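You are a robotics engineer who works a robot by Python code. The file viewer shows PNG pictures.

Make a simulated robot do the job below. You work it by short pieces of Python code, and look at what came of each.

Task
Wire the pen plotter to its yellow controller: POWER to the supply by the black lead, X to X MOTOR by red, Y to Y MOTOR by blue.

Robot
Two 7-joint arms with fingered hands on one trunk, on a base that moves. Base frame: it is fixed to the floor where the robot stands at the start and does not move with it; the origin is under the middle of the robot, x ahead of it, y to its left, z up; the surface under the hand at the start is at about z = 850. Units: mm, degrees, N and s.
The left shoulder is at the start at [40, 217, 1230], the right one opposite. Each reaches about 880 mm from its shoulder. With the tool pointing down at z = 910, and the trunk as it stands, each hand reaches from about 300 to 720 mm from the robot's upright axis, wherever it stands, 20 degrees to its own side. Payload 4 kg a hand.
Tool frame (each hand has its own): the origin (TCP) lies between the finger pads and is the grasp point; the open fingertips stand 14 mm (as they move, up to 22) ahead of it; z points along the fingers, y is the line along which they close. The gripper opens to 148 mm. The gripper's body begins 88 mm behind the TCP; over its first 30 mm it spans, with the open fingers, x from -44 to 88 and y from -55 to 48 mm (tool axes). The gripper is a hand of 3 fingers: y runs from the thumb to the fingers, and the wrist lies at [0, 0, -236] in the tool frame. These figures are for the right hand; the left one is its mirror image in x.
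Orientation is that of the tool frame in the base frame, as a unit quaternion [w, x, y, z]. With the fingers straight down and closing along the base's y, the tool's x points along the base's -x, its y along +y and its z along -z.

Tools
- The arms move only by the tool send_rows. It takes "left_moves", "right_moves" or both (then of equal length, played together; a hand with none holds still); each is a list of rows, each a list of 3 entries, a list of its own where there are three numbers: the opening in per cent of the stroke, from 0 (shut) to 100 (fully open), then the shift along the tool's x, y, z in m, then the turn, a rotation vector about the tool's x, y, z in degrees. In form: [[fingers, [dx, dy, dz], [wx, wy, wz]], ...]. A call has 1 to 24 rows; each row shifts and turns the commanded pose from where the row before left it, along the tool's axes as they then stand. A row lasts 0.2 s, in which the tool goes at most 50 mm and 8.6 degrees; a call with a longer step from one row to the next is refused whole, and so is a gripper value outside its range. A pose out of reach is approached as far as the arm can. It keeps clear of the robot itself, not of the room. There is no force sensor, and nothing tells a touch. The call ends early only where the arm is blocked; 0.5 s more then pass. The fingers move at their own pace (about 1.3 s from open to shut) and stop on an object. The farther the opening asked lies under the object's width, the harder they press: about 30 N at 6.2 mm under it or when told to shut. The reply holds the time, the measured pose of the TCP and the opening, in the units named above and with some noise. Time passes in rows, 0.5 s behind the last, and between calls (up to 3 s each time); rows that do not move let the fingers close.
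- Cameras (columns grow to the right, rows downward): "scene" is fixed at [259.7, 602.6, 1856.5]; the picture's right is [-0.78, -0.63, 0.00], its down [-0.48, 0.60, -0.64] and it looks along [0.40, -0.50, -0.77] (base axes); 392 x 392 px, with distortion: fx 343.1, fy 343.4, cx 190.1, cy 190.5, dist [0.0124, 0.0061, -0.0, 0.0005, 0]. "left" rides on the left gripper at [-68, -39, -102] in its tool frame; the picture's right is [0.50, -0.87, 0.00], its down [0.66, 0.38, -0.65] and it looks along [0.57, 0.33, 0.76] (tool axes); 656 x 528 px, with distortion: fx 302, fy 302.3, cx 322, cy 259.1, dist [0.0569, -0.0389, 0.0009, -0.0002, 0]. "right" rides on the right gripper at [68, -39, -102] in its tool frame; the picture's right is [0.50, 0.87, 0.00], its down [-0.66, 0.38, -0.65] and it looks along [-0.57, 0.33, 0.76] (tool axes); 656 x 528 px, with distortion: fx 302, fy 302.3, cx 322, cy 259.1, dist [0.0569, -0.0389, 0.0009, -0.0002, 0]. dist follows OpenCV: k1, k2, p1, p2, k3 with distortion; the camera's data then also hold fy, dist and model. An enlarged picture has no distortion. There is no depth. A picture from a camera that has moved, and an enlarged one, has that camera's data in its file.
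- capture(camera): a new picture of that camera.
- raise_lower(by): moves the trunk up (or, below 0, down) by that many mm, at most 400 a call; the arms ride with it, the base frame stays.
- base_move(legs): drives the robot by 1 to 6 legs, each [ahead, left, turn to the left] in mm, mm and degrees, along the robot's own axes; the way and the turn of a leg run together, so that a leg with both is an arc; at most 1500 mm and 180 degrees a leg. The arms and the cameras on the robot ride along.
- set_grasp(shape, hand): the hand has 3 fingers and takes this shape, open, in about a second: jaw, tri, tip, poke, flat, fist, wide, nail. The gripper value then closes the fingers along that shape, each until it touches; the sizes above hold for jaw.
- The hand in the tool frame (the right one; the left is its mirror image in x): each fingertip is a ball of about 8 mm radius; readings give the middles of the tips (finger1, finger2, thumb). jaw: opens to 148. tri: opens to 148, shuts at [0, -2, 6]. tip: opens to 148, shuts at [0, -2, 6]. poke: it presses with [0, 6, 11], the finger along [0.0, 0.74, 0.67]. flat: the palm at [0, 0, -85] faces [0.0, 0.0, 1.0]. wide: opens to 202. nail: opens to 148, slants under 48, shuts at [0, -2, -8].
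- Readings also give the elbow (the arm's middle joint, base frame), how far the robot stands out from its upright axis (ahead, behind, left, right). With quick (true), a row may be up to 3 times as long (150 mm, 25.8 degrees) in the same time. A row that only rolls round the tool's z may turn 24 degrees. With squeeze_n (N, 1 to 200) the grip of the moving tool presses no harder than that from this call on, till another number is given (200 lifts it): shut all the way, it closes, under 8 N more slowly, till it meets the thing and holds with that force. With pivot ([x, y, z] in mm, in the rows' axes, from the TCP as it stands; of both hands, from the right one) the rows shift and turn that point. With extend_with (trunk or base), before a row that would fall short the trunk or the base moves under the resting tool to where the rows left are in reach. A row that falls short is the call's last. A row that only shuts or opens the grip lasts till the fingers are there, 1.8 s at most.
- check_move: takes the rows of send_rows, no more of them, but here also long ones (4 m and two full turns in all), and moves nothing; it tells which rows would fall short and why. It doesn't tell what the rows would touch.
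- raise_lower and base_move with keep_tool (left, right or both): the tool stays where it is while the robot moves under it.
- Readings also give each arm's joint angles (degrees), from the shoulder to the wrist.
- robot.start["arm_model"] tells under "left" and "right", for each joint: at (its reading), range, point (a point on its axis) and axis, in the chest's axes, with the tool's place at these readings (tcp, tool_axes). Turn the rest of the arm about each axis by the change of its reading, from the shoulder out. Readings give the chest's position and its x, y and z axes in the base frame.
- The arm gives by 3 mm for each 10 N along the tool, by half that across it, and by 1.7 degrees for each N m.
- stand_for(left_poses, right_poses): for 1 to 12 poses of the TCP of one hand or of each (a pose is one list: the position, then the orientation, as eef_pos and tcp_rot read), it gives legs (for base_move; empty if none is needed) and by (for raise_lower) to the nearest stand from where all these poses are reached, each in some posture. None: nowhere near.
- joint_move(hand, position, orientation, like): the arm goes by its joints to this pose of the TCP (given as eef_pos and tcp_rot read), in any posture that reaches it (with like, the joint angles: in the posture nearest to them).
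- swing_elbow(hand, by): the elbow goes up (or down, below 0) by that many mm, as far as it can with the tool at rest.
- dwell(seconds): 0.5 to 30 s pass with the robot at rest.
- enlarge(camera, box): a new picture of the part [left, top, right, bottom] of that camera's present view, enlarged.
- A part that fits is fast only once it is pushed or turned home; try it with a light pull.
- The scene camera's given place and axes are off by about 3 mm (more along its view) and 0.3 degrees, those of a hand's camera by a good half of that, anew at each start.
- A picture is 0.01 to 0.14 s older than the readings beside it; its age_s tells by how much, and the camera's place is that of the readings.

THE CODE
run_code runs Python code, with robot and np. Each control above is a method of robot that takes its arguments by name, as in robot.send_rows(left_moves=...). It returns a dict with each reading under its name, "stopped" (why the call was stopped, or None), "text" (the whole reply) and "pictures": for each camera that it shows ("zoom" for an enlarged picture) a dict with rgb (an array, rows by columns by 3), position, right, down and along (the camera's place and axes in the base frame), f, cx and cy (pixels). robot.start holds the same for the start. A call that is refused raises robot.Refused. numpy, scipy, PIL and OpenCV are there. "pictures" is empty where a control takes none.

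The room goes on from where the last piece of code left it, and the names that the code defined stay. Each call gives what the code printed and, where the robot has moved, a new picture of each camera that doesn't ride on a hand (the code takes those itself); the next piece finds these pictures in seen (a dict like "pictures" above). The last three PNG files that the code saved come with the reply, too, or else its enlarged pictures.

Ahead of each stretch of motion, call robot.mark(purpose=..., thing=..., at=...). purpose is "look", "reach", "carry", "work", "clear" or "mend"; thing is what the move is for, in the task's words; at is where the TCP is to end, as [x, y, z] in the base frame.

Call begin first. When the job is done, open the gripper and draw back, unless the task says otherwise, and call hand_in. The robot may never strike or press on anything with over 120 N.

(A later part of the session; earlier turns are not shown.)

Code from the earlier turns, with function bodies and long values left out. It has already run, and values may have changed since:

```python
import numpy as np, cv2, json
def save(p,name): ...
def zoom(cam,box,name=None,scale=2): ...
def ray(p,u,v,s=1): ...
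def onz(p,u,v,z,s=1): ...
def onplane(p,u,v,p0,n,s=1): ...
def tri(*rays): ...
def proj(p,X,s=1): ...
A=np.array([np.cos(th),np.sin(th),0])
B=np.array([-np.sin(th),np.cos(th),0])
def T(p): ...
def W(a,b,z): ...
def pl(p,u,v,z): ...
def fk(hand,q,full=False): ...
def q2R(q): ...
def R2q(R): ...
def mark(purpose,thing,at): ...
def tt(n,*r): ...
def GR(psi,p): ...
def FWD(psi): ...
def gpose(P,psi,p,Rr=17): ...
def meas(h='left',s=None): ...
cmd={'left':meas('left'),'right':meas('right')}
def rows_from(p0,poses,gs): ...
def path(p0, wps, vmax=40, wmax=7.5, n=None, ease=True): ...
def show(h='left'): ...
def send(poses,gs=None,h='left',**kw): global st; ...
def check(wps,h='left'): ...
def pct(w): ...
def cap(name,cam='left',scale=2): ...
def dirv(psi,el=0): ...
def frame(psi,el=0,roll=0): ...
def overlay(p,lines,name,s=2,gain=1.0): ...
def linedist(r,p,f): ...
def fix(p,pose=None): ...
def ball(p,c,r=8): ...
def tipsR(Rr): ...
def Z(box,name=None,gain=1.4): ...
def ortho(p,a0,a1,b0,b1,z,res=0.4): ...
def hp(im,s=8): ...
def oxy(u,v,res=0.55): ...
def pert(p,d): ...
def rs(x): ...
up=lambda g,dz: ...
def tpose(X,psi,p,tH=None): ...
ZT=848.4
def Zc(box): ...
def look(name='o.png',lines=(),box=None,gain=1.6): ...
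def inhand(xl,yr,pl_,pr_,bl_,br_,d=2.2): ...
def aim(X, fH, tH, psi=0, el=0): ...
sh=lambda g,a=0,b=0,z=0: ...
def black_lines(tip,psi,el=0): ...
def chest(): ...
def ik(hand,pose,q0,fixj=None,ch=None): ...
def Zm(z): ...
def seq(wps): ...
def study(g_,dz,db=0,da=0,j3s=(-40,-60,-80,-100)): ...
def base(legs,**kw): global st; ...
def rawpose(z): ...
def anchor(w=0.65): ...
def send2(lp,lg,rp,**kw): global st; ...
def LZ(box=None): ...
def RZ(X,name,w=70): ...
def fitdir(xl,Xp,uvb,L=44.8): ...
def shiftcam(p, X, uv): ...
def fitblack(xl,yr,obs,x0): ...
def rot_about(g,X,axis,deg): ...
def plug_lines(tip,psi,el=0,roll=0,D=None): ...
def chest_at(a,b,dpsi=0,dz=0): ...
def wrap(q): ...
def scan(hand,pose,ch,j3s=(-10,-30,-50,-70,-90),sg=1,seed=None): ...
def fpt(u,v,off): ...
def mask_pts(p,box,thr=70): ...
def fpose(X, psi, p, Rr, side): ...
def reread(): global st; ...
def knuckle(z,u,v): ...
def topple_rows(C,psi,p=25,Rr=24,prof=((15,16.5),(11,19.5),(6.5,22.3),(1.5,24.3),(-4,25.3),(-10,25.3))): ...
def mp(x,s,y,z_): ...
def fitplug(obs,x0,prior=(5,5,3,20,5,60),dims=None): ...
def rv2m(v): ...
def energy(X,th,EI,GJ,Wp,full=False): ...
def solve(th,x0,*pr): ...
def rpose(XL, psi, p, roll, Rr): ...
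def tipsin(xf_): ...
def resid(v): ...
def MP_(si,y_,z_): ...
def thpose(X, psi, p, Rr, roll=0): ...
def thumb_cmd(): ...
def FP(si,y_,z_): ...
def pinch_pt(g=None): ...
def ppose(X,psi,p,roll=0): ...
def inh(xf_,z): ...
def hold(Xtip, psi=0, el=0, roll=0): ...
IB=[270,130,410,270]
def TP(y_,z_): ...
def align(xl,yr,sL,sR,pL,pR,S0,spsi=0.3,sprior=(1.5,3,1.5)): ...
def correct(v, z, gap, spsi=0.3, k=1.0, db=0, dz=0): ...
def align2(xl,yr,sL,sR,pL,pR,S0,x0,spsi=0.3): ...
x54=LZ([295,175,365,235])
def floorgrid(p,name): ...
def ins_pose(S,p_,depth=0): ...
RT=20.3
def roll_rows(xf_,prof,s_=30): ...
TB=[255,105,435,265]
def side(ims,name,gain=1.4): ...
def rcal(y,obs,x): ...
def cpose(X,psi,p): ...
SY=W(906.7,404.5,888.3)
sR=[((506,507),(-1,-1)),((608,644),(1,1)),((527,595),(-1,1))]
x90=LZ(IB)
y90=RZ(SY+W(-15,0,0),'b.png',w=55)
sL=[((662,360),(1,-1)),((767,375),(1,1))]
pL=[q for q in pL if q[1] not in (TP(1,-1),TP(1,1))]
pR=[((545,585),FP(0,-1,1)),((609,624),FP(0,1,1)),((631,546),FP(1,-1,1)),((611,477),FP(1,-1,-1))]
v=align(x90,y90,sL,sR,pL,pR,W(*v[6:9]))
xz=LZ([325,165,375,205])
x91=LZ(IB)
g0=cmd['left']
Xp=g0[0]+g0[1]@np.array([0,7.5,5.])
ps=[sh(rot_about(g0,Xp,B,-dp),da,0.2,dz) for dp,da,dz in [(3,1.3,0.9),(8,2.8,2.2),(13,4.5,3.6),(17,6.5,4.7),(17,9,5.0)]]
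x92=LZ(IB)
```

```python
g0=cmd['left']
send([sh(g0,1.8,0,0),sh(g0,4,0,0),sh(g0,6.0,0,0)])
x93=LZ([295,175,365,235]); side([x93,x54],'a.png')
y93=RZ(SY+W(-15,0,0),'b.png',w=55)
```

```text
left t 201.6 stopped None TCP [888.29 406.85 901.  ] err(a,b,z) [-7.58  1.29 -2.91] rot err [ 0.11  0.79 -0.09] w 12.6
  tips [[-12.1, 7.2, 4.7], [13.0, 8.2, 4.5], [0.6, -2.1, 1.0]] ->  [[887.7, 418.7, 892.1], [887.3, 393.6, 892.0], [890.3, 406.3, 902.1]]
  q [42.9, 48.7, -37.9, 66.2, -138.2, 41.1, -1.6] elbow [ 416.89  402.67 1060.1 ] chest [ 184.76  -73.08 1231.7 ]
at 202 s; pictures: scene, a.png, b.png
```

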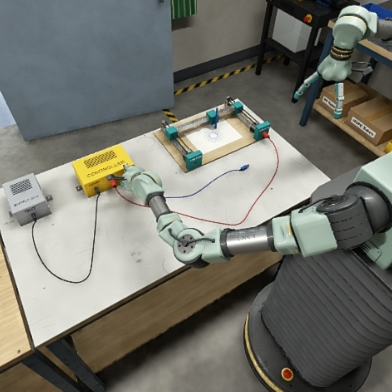

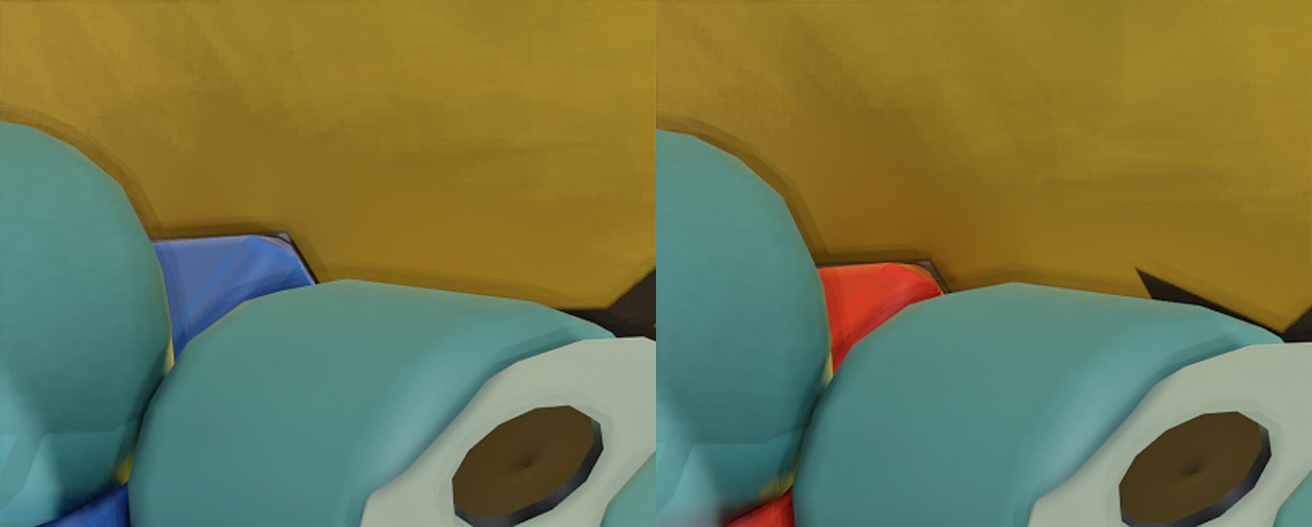

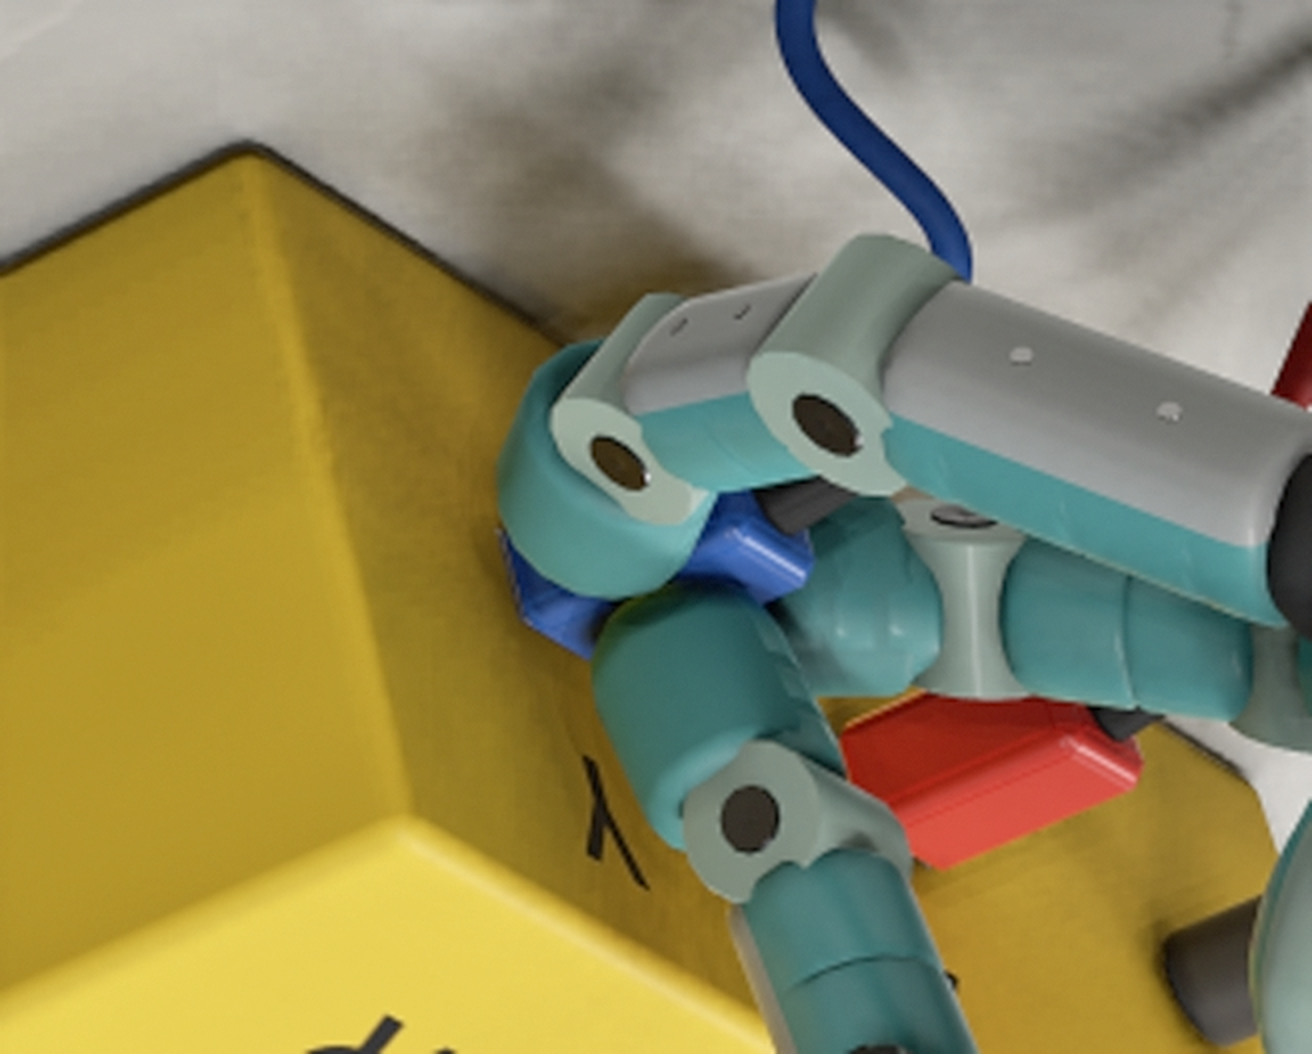

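```python
g0=cmd['left']
send([sh(g0,1.6,0,0),sh(g0,1.6,0,0)])
x94=LZ([295,175,365,235])
send([sh(g0,-5,0,-1.5),sh(g0,-10.8,0,-2.8)])
x95=LZ([295,175,365,235]); side([x93,x94,x95],'a.png')
y95=RZ(W(745,-50,856),'b.png',w=70)
zs=zoom('scene',[190,130,270,210]); overlay(zs,[],'c.png')
```

```text
left t 202.2 stopped None TCP [890.24 406.51 901.2 ] err(a,b,z) [-7.24  0.95 -2.71] rot err [ 0.06  0.89 -0.19] w 12.9
  tips [[-10.9, 7.4, 5.4], [14.4, 8.7, 5.3], [0.5, -4.0, 0.8]] ->  [[890.1, 417.2, 891.8], [889.6, 391.9, 891.4], [893.2, 406.1, 904.0]]
  q [43.2, 48.4, -38.1, 65.6, -137.9, 41.1, -2.1] elbow [ 419.54  400.13 1061.1 ] chest [ 183.84  -72.89 1232.  ]
left t 203.2 stopped None TCP [886.81 405.98 900.  ] err(a,b,z) [ 1.73  0.42 -1.11] rot err [-0.02  0.14 -0.11] w 13.3
  tips [[-11.6, 3.9, 5.4], [12.7, 5.2, 5.0], [0.0, -3.7, 0.1]] ->  [[888.8, 417.4, 893.4], [888.0, 393.1, 893.2], [889.0, 406.1, 903.0]]
  q [41.2, 49.5, -37.1, 68.5, -139.4, 40.5, 0.4] elbow [ 408.76  403.59 1058.  ] chest [ 189.35  -72.23 1232.  ]
at 203 s; pictures: scene, a.png, b.png, c.png
```

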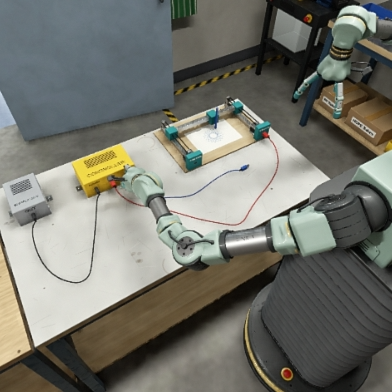

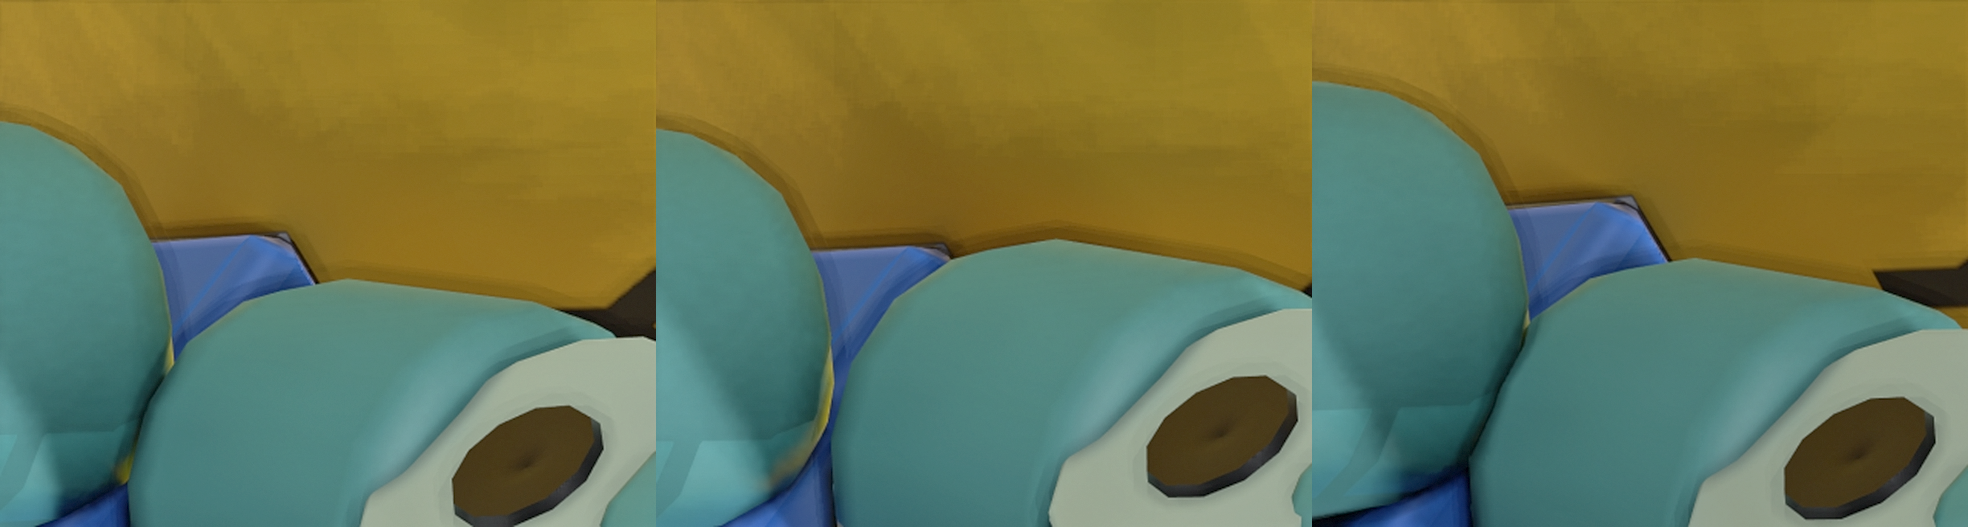

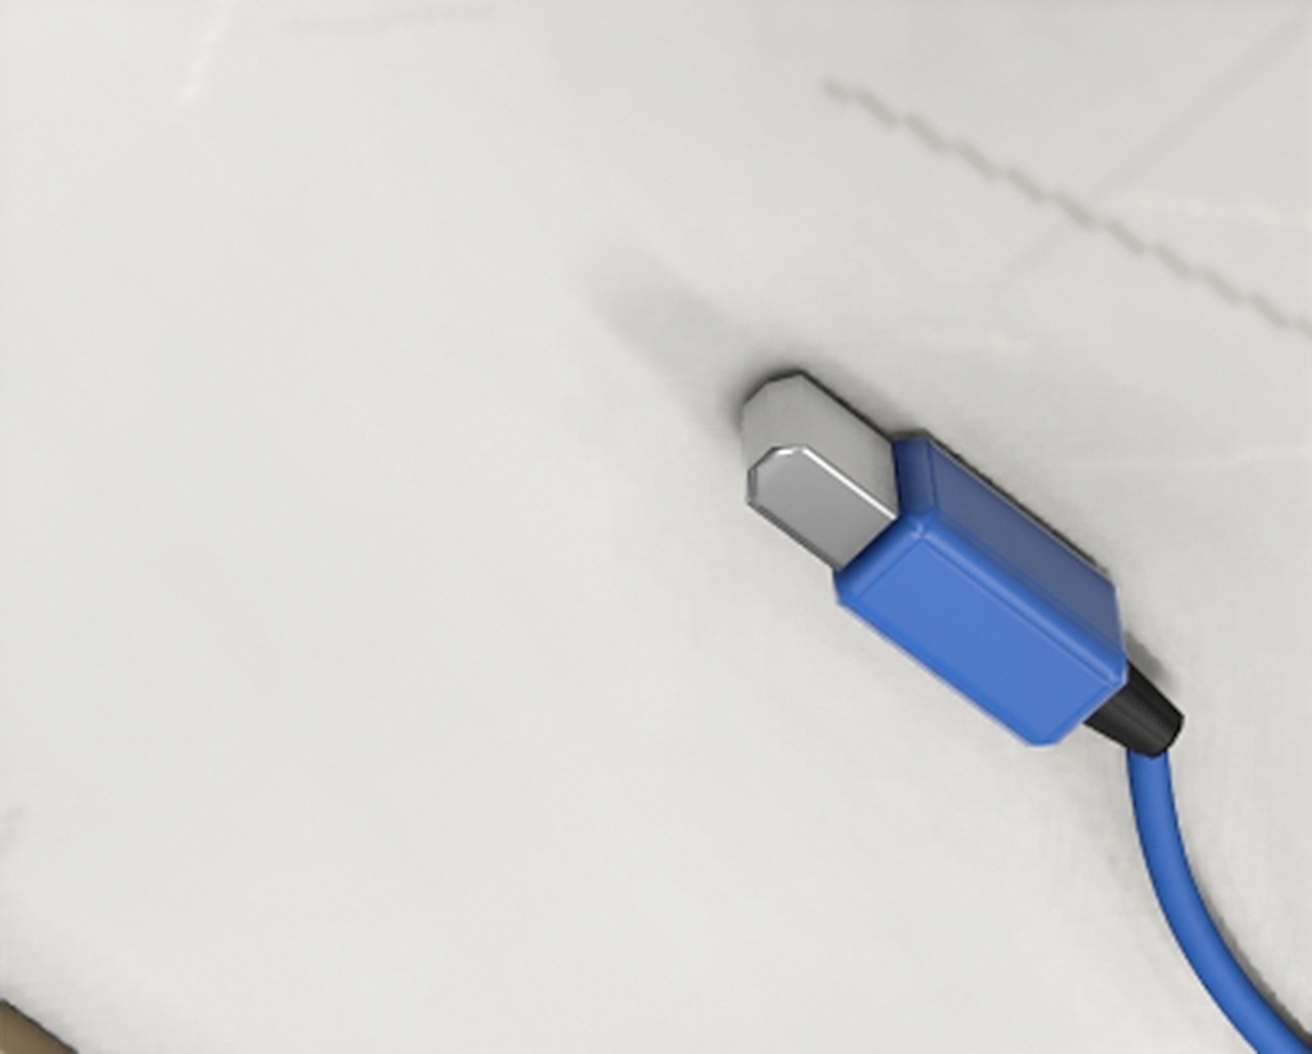

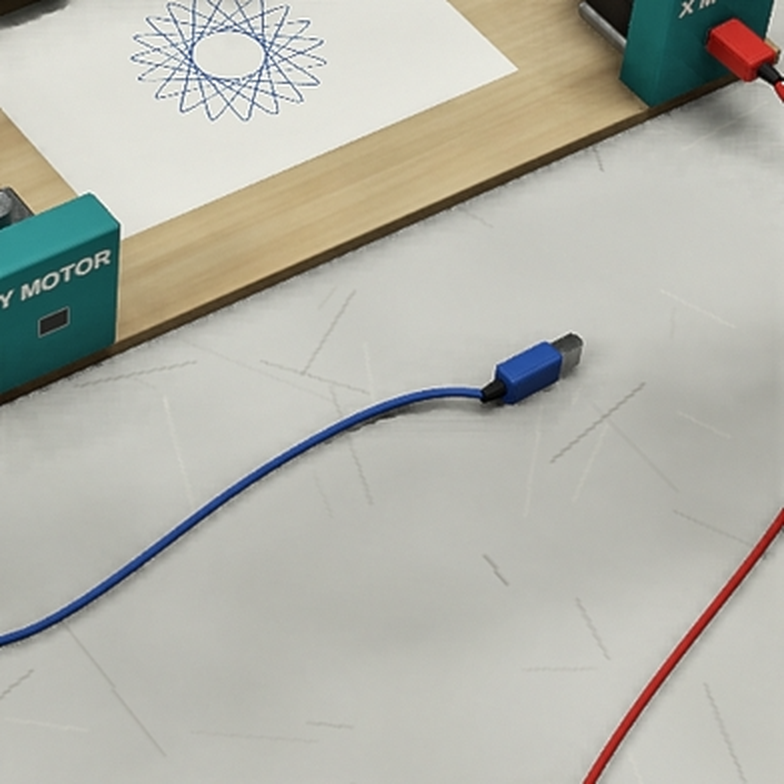

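```python
ob=[(y95,(748,502),MP_(0,1,1)),(y95,(805,447),MP_(0,-1,1)),(y95,(800,372),MP_(0,-1,-1)),(y95,(837,569),MP_(1,1,1)),(y95,(899,517),MP_(1,-1,1)),(y95,(1168,738),MP_(2,0,0))]
xl=fitplug(ob,[740,-60,ZT+7.5,-85,0,0],prior=(15,15,0.2,20,0.3,1))
DB=-245
g0=cmd['left']
rel=[sh(g0,1.2,0,0),sh(g0,-6,0,7),sh(g0,-20,-1,24)]
gH=roll_rows(xl,[(-19.5,80,-4)])[0]; gHov=sh(gH,0,-DB,0)
gA=thpose(W(838,385,950),-14,42,RT); gB=thpose(W(775,300,950),-50,18,RT)
ps=rel+path(rel[-1],[gA,gB,gHov],vmax=36,wmax=7.5,ease=False); print(len(ps))
r=check(ps)
ch=chest_at(178,-320); SYM=W(831.3,144,888.2)
for nm,g in [('hover',gH),('start',roll_rows(xl,[(-19.5,20,-8)])[0]),('p21',roll_rows(xl,[(18,23,21)],16)[0]),('lift',ppose(W(760,-20,890),-80,42)),('sock',hold(SYM+W(-20,0,0),0))]:
    print(' ',nm,'\n   ',scan('left',g,ch,(-50,-75)))
g=hold(SYM+W(13,0,0),0); g=rot_about(g,pinch_pt(g),B,-17); print('  pitched back\n   ',scan('left',g,ch,(-40,-55)))
zy=RZ(SYM,'a.png',w=70)
```

```text
fit [730.6 -52.5 855.9 -86.5  -0.3  -0.5] res px [ 0.  1.  2. -1.  2.  4.  2.  2. -2. -2. -5. -5.]
18
every row is in reach
left fingertips at the last pose, as now bent (base frame): [[760.0, -19.0, 932.0], [736.0, -11.0, 932.0], [746.0, -23.0, 937.0]]
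  hover 
    X[59, 41, -50, 90, -172, 142, -106] e[477, 119, 1101]
    [74, 47, -75, 90, -144, 118, -85] e[481, 141, 1163]
  start 
    X[53, 38, -50, 87, -177, 137, -104] e[472, 102, 1067]
    [67, 43, -75, 87, -150, 115, -83] e[484, 126, 1128]
  p21 
    [56, 42, -50, 68, -132, 105, -103] e[467, 122, 1086]
    [67, 46, -75, 68, -110, 89, -96] e[474, 139, 1133]
  lift 
    [55, 45, -50, 60, -105, 94, -106] e[454, 138, 1091]
    [66, 49, -75, 60, -83, 81, -106] e[460, 152, 1131]
  sock 
    [45, 62, -50, 87, -139, 61, 8] e[365, 208, 1109]
    [61, 66, -75, 87, -133, 50, 19] e[374, 217, 1152]
  pitched back
    [32, 59, -40, 87, -149, 40, 21] e[346, 199, 1071]
    [41, 63, -55, 87, -151, 34, 33] e[354, 210, 1100]
at 203 s; pictures: scene, a.png
```

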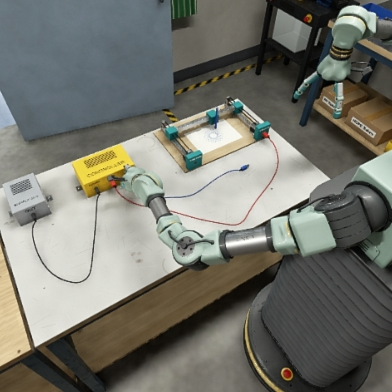

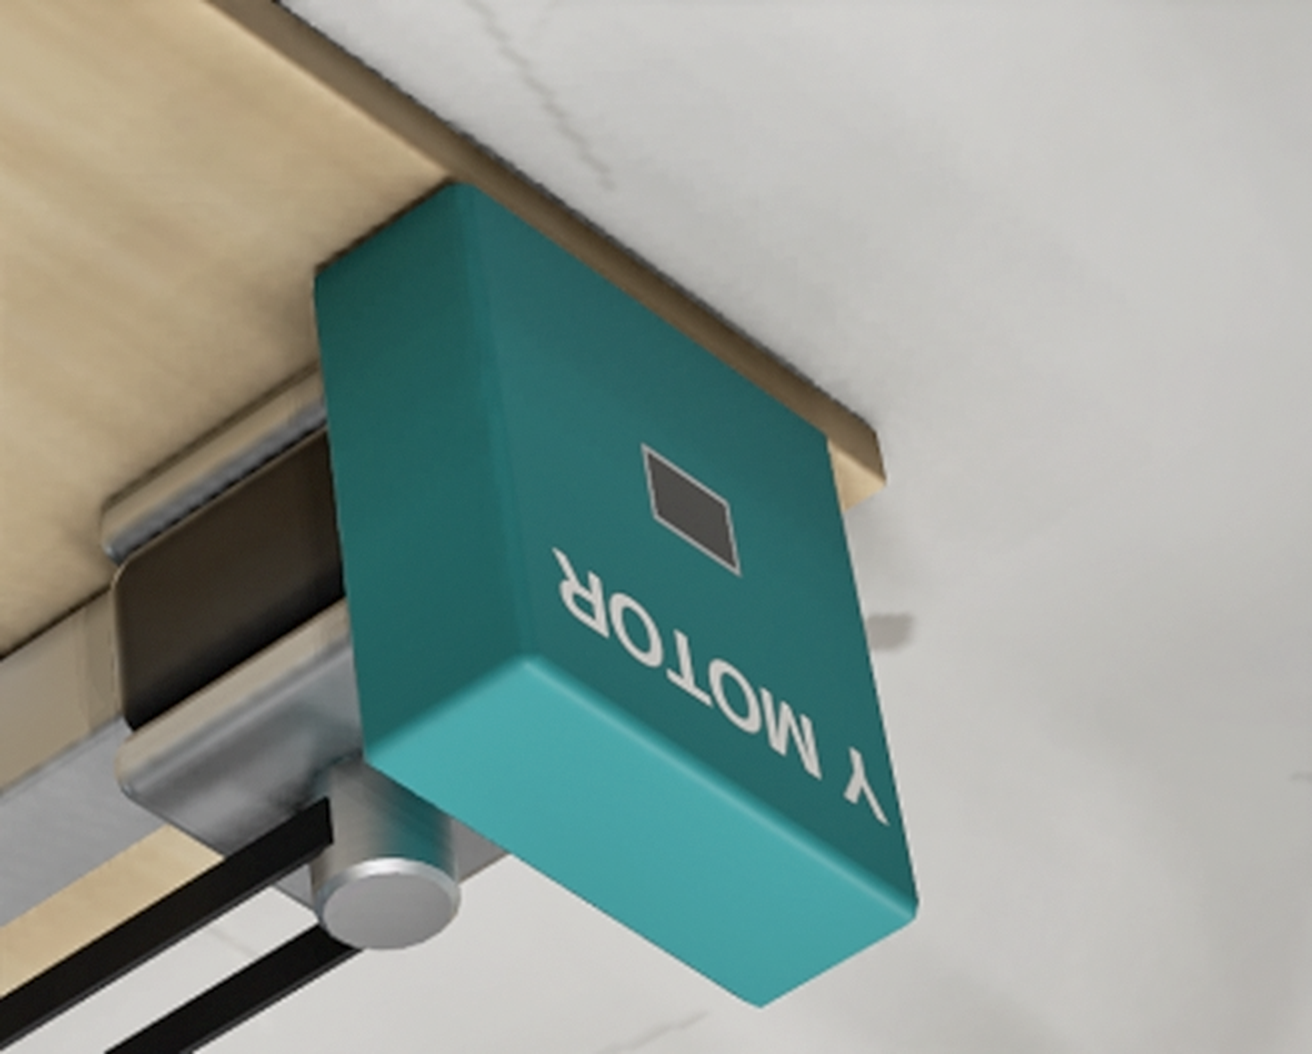

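```python
Xy=T(onplane(zy,691,510,W(831.5,0,0),A,2)); print('Y MOTOR raw',Xy,'foot',T(onz(zy,875,429,ZT,2)),T(onz(zy,280,0,ZT,2)))
mark('clear','blue lead at Y',rel[-1][0])
send(ps[:3],[pct(20),pct(25),pct(25)],squeeze_n=8) if False else None
send(ps,[pct(20)]+[pct(25)]*(len(ps)-1),squeeze_n=8)
y96=RZ(SY+W(-20,50,0),'a.png',w=80)
mark('reach','blue lead, second plug',gH[0])
base([[-3,DB-3,-0.1]])
x96=LZ([255,40,455,220]); overlay(x96,[],'b.png',gain=1.2)
y96b=RZ(W(735,-30,860),'c.png',w=80)
```

```text
Y MOTOR raw [831.5  151.45 879.74] foot [828.08 187.06 848.4 ] [828.54  85.02 848.4 ]
left t 207.6 stopped None TCP [707.35 241.3  938.  ] err(a,b,z) [-0.77  0.23  2.2 ] rot err [0.14 0.16 0.01] w 25.6
  tips [[-18.1, 10.2, 6.3], [18.1, 9.6, 6.5], [0.1, -21.2, 5.8]] ->  [[724.8, 253.0, 932.4], [688.7, 250.2, 932.3], [708.5, 220.6, 930.7]]
  q [80.1, 49.3, -85.1, 93.0, -135.2, 110.5, -78.3] elbow [ 482.44  396.53 1190.2 ] chest [ 186.84  -73.8  1232.7 ]
stopped None base [ 175.69 -326.11    0.  ] -20.9
left t 210.3 stopped None TCP [701.37  -6.53 937.8 ] err(a,b,z) [0. 0. 0.] rot err [0. 0. 0.] w 25.6
  tips [[-18.1, 10.2, 6.3], [18.1, 9.6, 6.5], [0.1, -21.2, 5.8]] ->  [[718.8, 5.2, 932.2], [682.7, 2.4, 932.0], [702.5, -27.2, 930.5]]
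  q [80.1, 49.3, -85.0, 92.9, -135.1, 110.4, -78.3] elbow [ 478.1   148.57 1191.2 ] chest [ 182.02 -322.48 1232.9 ]
at 210 s; pictures: scene, a.png, b.png, c.png
```

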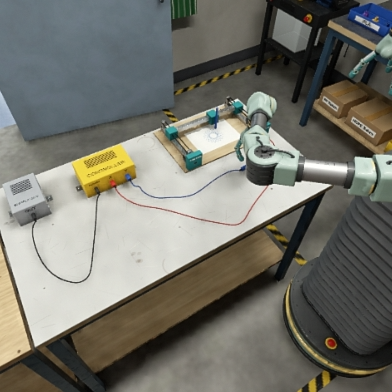

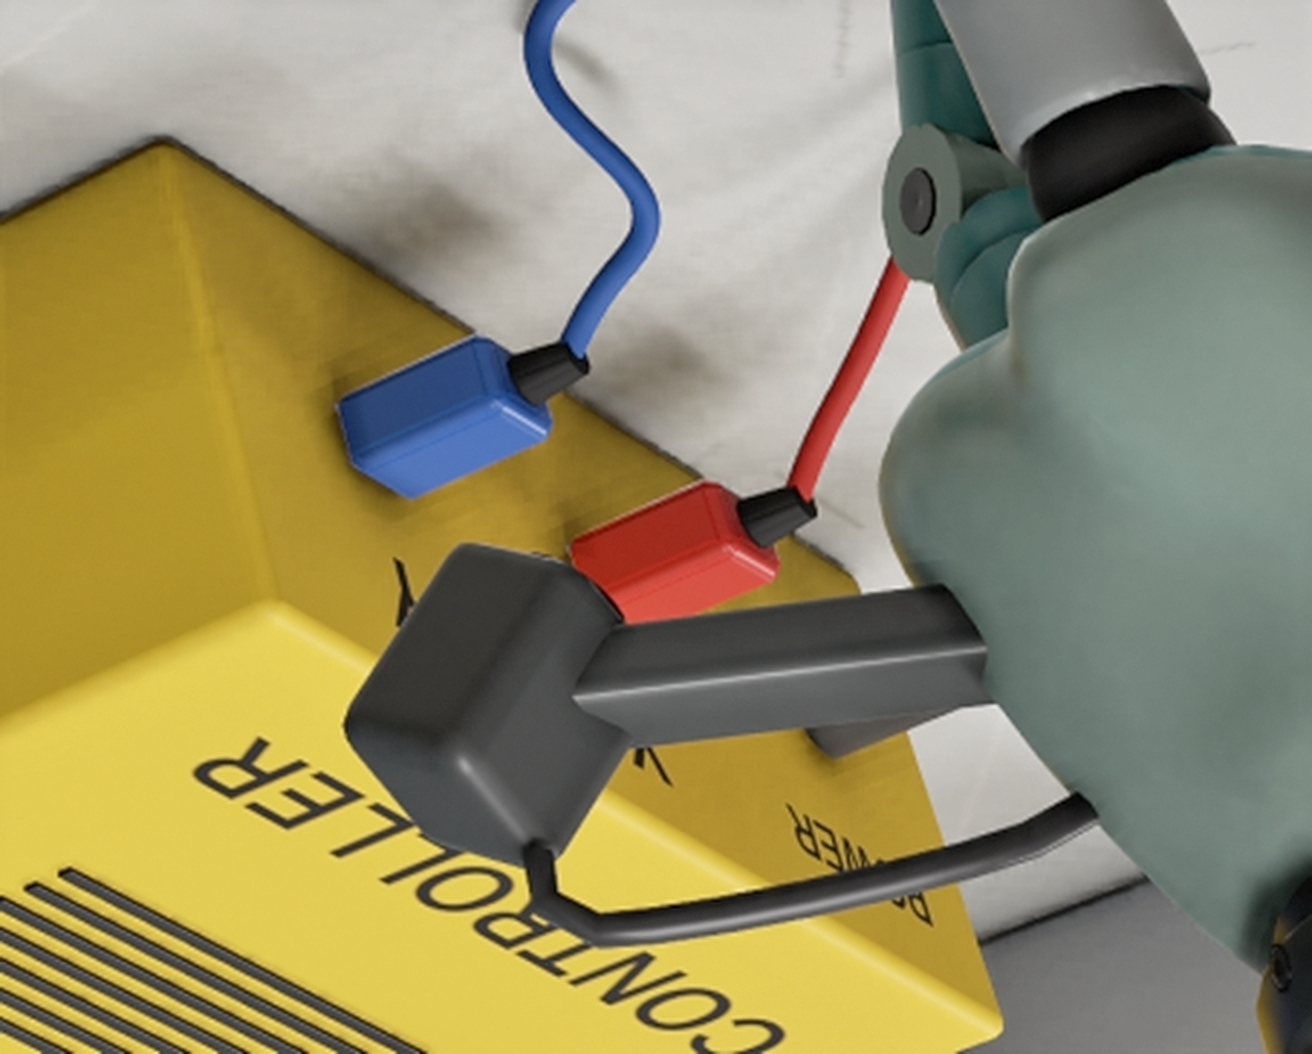

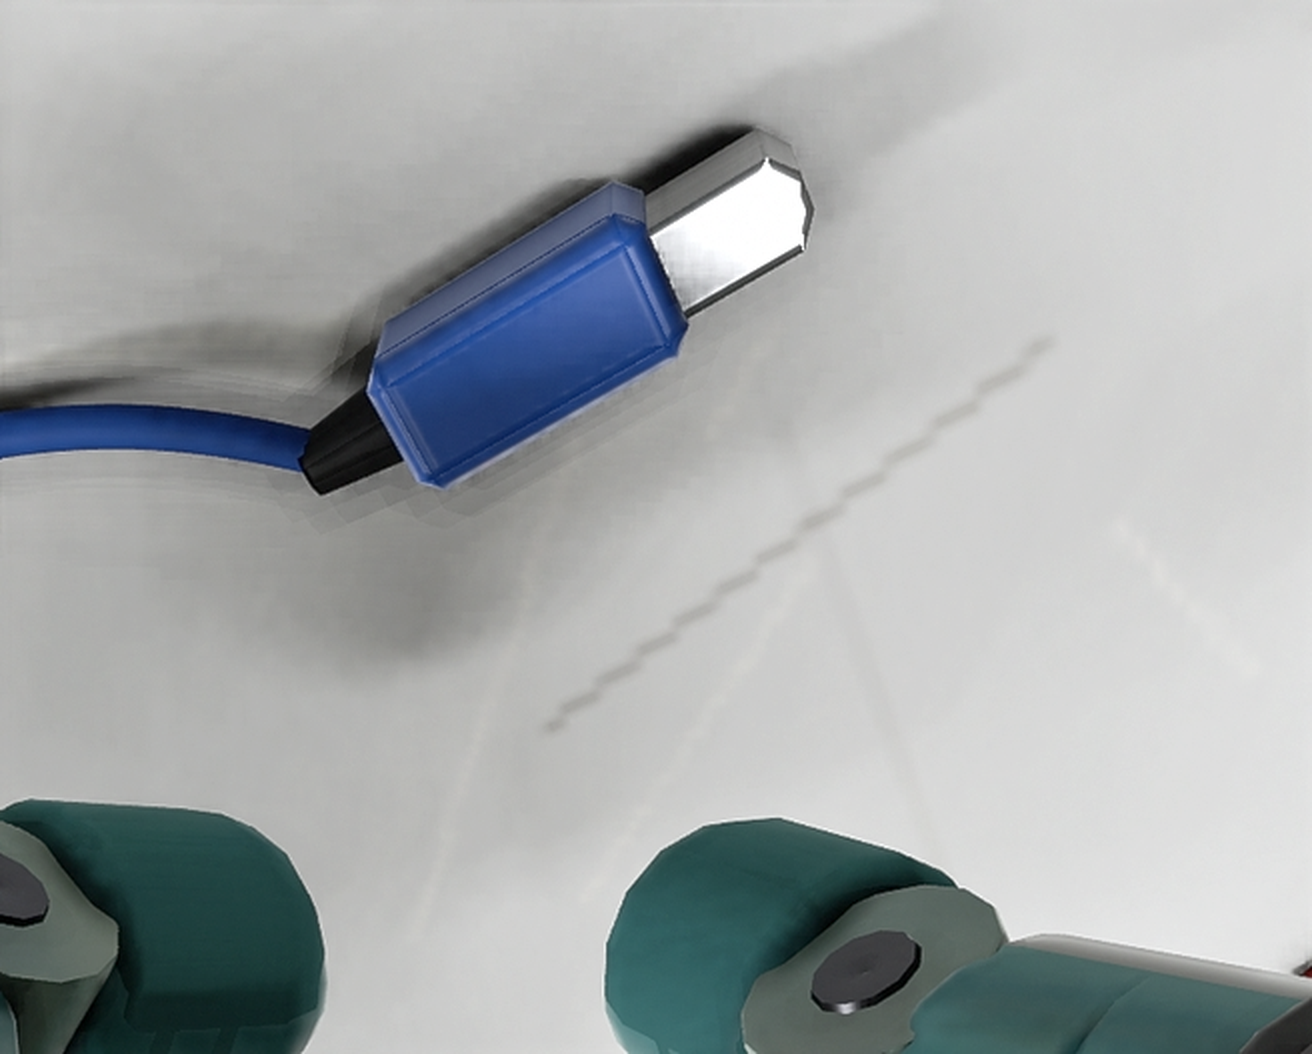

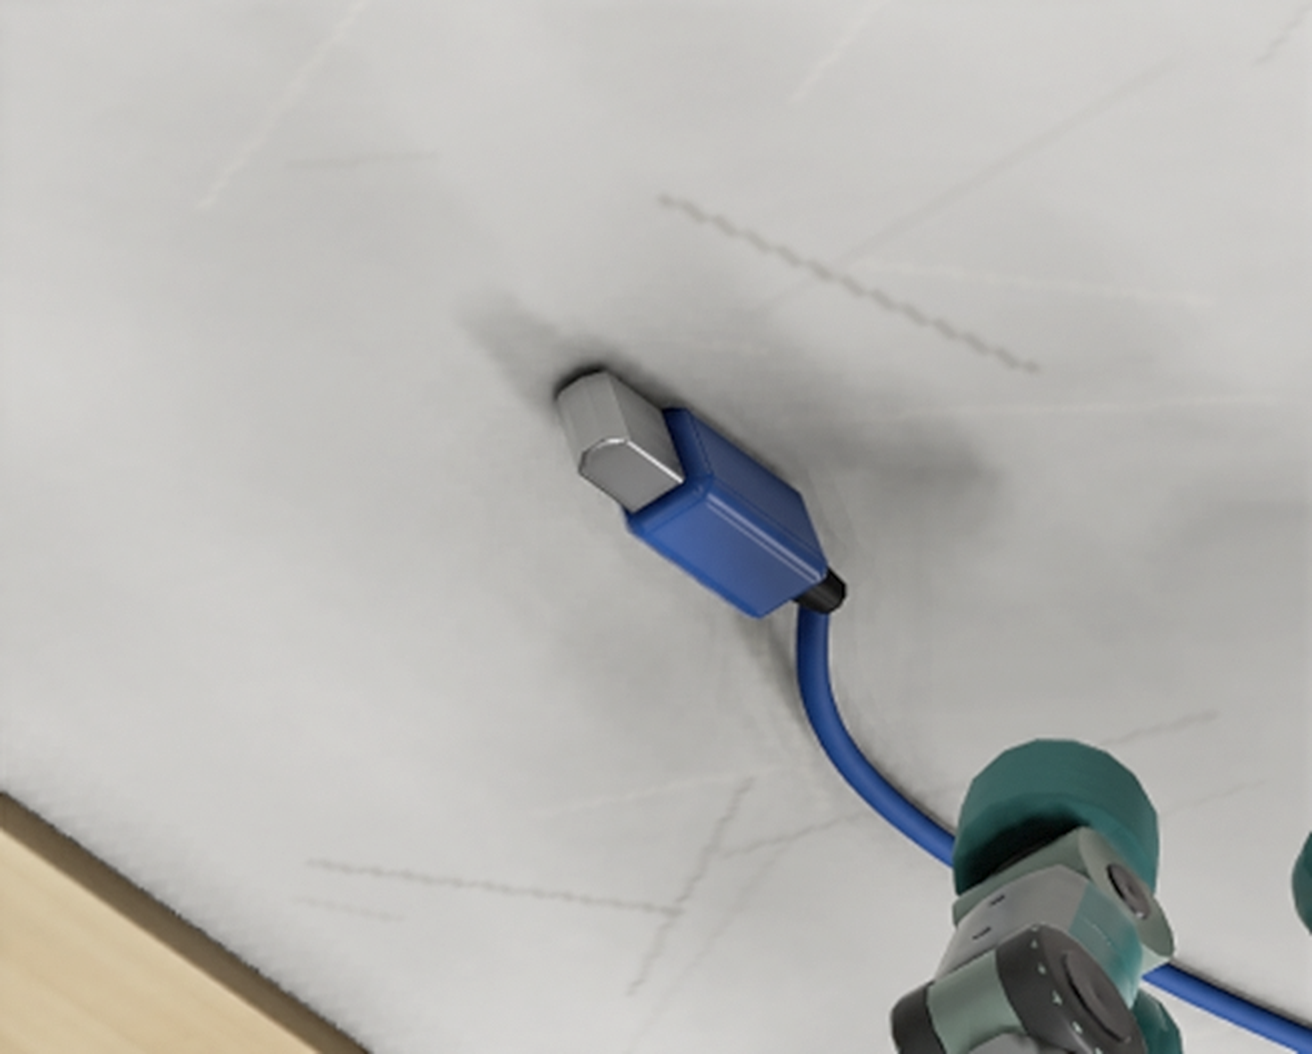

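```python
ob=[(x96,(767,158),MP_(0,1,1)),(x96,(805,248),MP_(0,-1,1)),(x96,(758,128),MP_(0,1,-1)),(x96,(649,235),MP_(1,1,1)),(x96,(688,317),MP_(1,-1,1)),(x96,(311,475),MP_(2,0,0))]
xl=fitplug(ob,xl,prior=(8,8,0.2,20,0.3,1))
ps=roll_rows(xl,[(-21,64,-5),(-19.5,45,-6),(-19.5,34,-7)])
mark('reach','blue lead, second plug',roll_rows(xl,[(-18.5,20,-8)])[0][0])
send(ps)
x97=LZ([255,65,455,245]); overlay(x97,[],'a.png',gain=1.3)
```

```text
fit [731.6 -49.5 855.9 -86.1  -0.3  -0.2] res px [ 0.  0. -1.  1. -0.  1. -0. -3. -0.  1.  1.  0.]
left t 211.5 stopped None TCP [708.73  -1.66 891.9 ] err(a,b,z) [-0.09 -0.12  1.07] rot err [-0.22  0.27  0.21] w 25.6
  tips [[-18.1, 10.2, 6.3], [18.1, 9.6, 6.5], [0.1, -21.2, 5.8]] ->  [[726.0, 10.5, 886.8], [689.9, 7.3, 886.7], [710.0, -22.0, 883.6]]
  q [76.1, 46.6, -86.9, 88.6, -137.9, 106.4, -76.6] elbow [ 488.08  133.5  1166.2 ] chest [ 181.38 -323.89 1231.6 ]
at 211 s; pictures: scene, a.png
```

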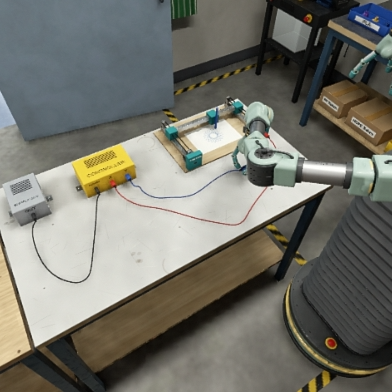

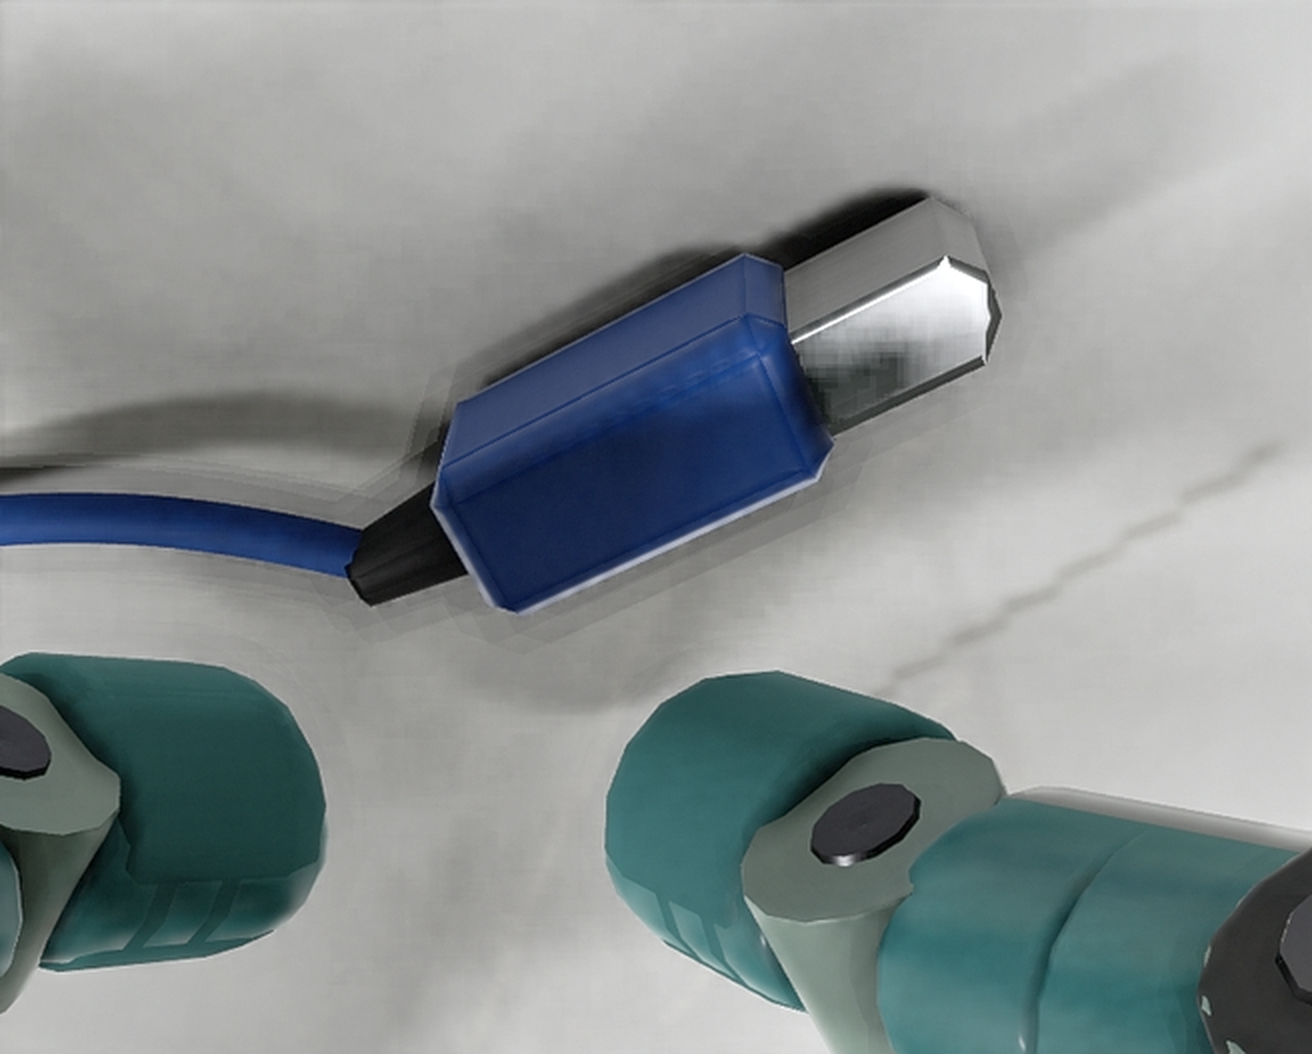

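```python
ob=[(x97,(946,255),MP_(0,1,1)),(x97,(986,362),MP_(0,-1,1)),(x97,(931,195),MP_(0,1,-1)),(x97,(789,340),MP_(1,1,1)),(x97,(832,435),MP_(1,-1,1)),(x97,(359,585),MP_(2,0,0))]
xq=fitplug(ob,xl,prior=(8,8,5,20,0.3,1))
xf_=fitplug(ob,xl,prior=(8,8,0.2,20,0.3,1))
if np.linalg.norm(xf_[:2]-xl[:2])<3 and abs(xq[2]-xf_[2])<2:
    prof=[(-19.5,26,-7.5),(-18.5,19.5,-8),(-15,16.5,-8),(-11,20.5,-7),(-6.5,24.5,-5),(-2,27.5,-3),(1.5,28.5,-1)]
    ps=roll_rows(xf_,prof)
    mark('work','blue lead, second plug',ps[-1][0])
    send(ps)
    x98=LZ(TB); overlay(x98,[],'a.png',gain=1.3)
    y98=RZ(W(735,-30,860),'b.png',w=80)
```

```text
fit [731.7 -49.4 856.9 -85.9  -0.3   0.1] res px [ 0.  0.  0. -0. -1.  1. -0. -3.  1.  2.  0. -0.]
fit [731.4 -49.4 856.  -85.9  -0.4   0.2] res px [-0.  1. -1. -0. -2.  1.  0. -3.  1.  2.  3. -2.]
left t 213.3 stopped None TCP [729.97   0.9  883.4 ] err(a,b,z) [0.68 0.1  0.15] rot err [-0.08  0.01 -0.24] w 25.6
  tips [[-18.1, 10.2, 6.3], [18.1, 9.6, 6.5], [0.1, -21.2, 5.8]] ->  [[747.3, 12.4, 877.3], [711.3, 9.4, 877.1], [731.3, -20.2, 877.3]]
  q [73.9, 46.3, -83.3, 81.7, -132.6, 101.1, -81.5] elbow [ 480.69  133.   1163.4 ] chest [ 181.4  -323.67 1231.6 ]
at 213 s; pictures: scene, a.png, b.png
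```

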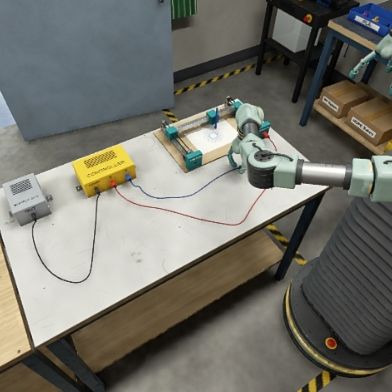

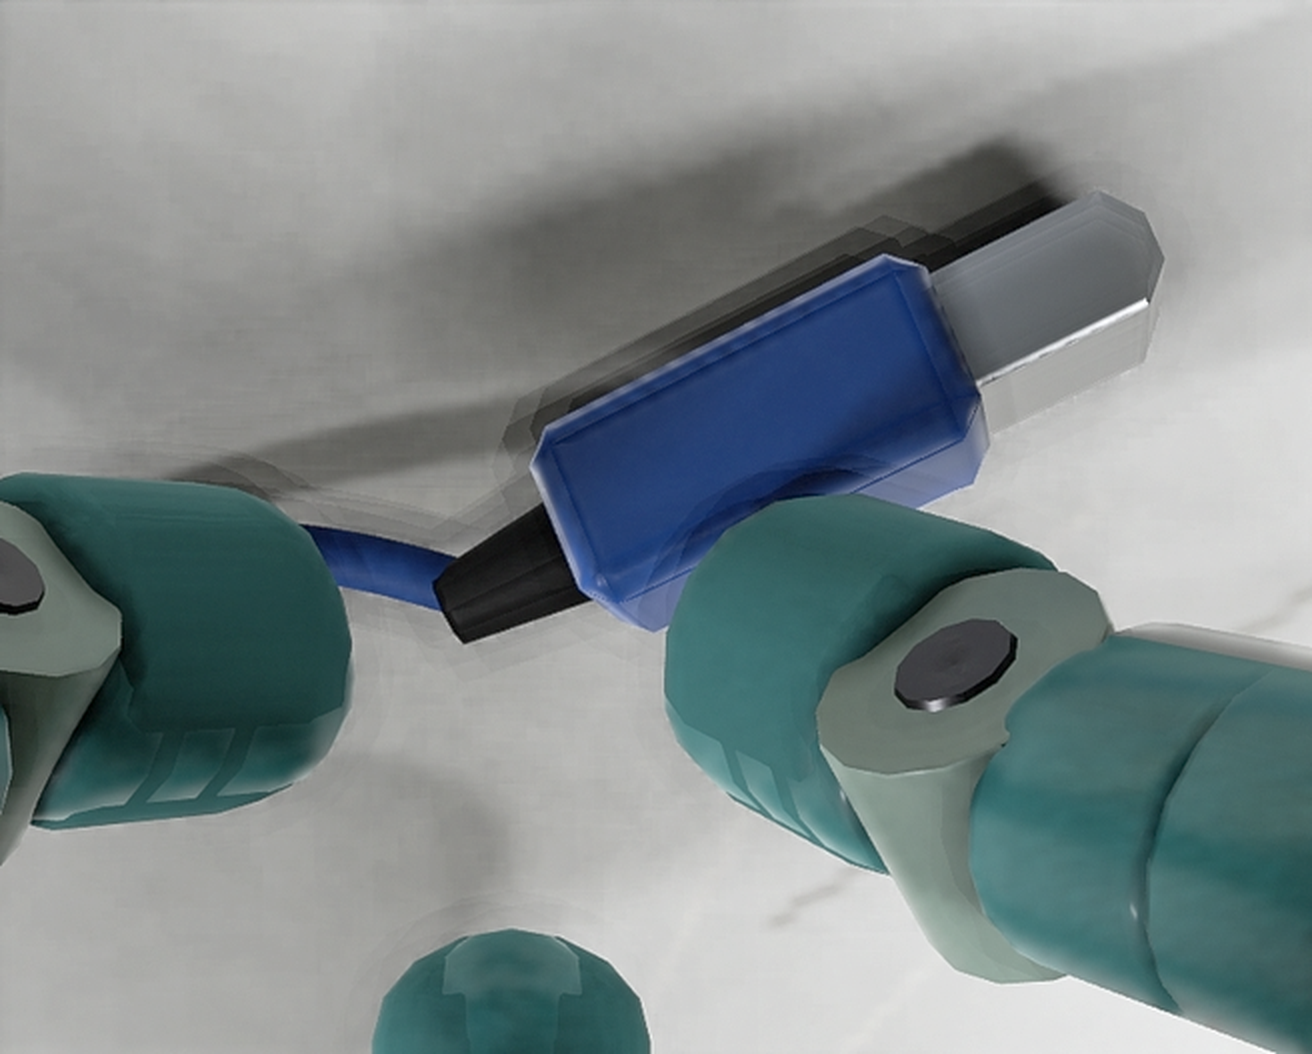

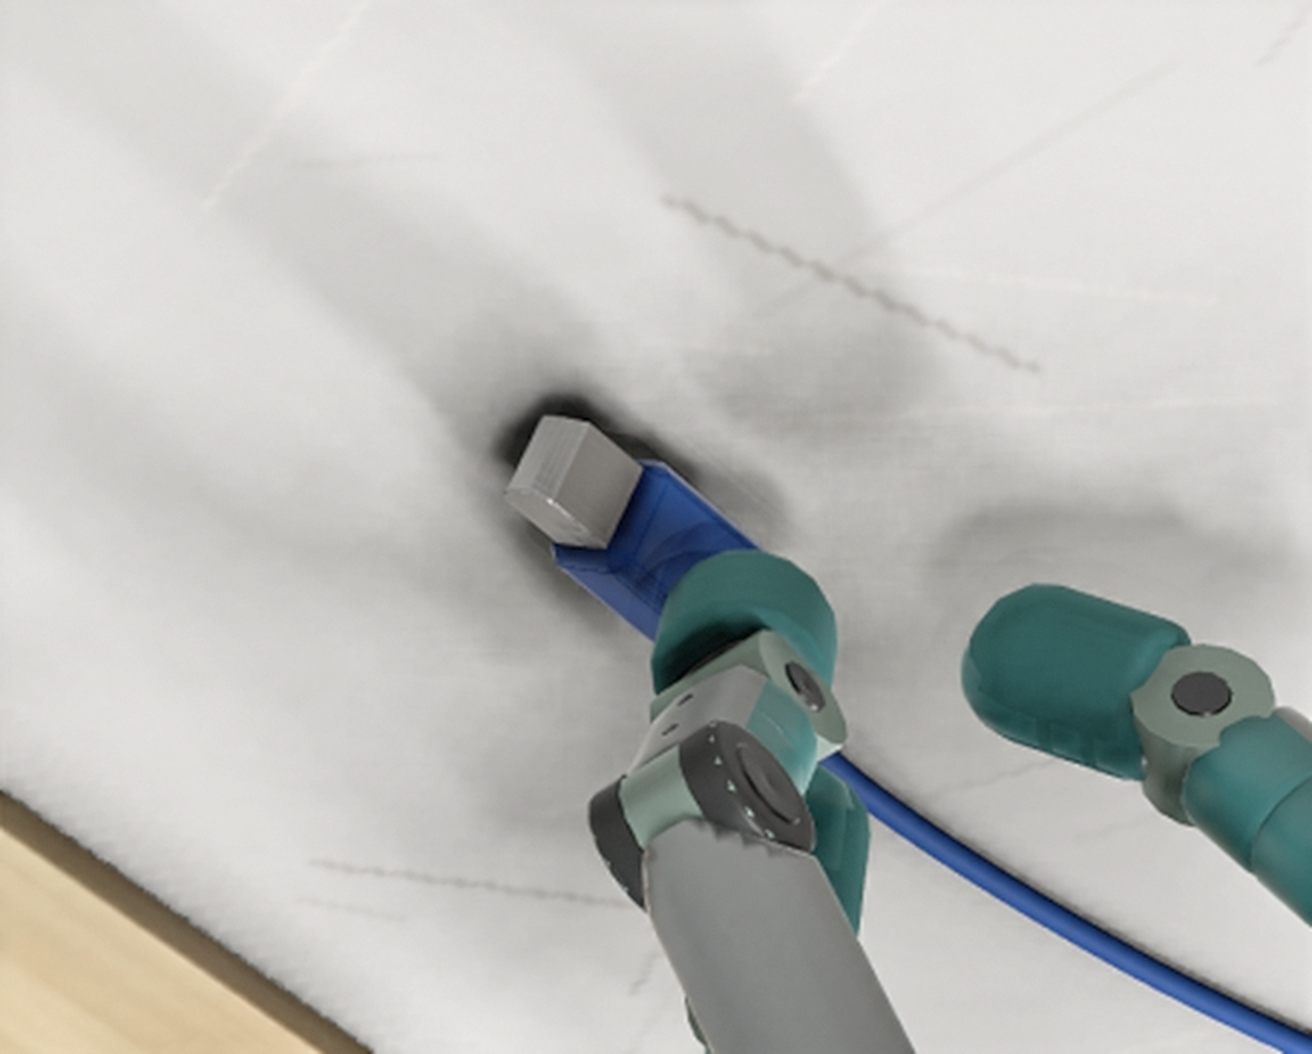

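```python
ps=roll_rows(xf_,[(5.5,28.1,0),(9.5,26.8,2),(13.5,24.8,4),(17.0,23.0,6)])
send(ps)
x99=LZ(TB); overlay(x99,[],'a.png',gain=1.3)
y99=RZ(W(735,-30,860),'b.png',w=80)
```

```text
left t 214.8 stopped None TCP [746.3    1.75 875.3 ] err(a,b,z) [ 1.6  -0.78  0.05] rot err [-0.26 -0.   -0.27] w 24.7
  tips [[-18.1, 10.2, 6.3], [18.1, 9.6, 6.5], [0.1, -20.0, 5.6]] ->  [[763.7, 12.4, 867.9], [727.6, 9.4, 867.8], [747.6, -18.7, 871.9]]
  q [71.1, 46.0, -79.0, 74.4, -125.8, 96.3, -87.7] elbow [ 485.1   129.73 1148.7 ] chest [ 181.15 -323.87 1231.6 ]
at 215 s; pictures: scene, a.png, b.png
```

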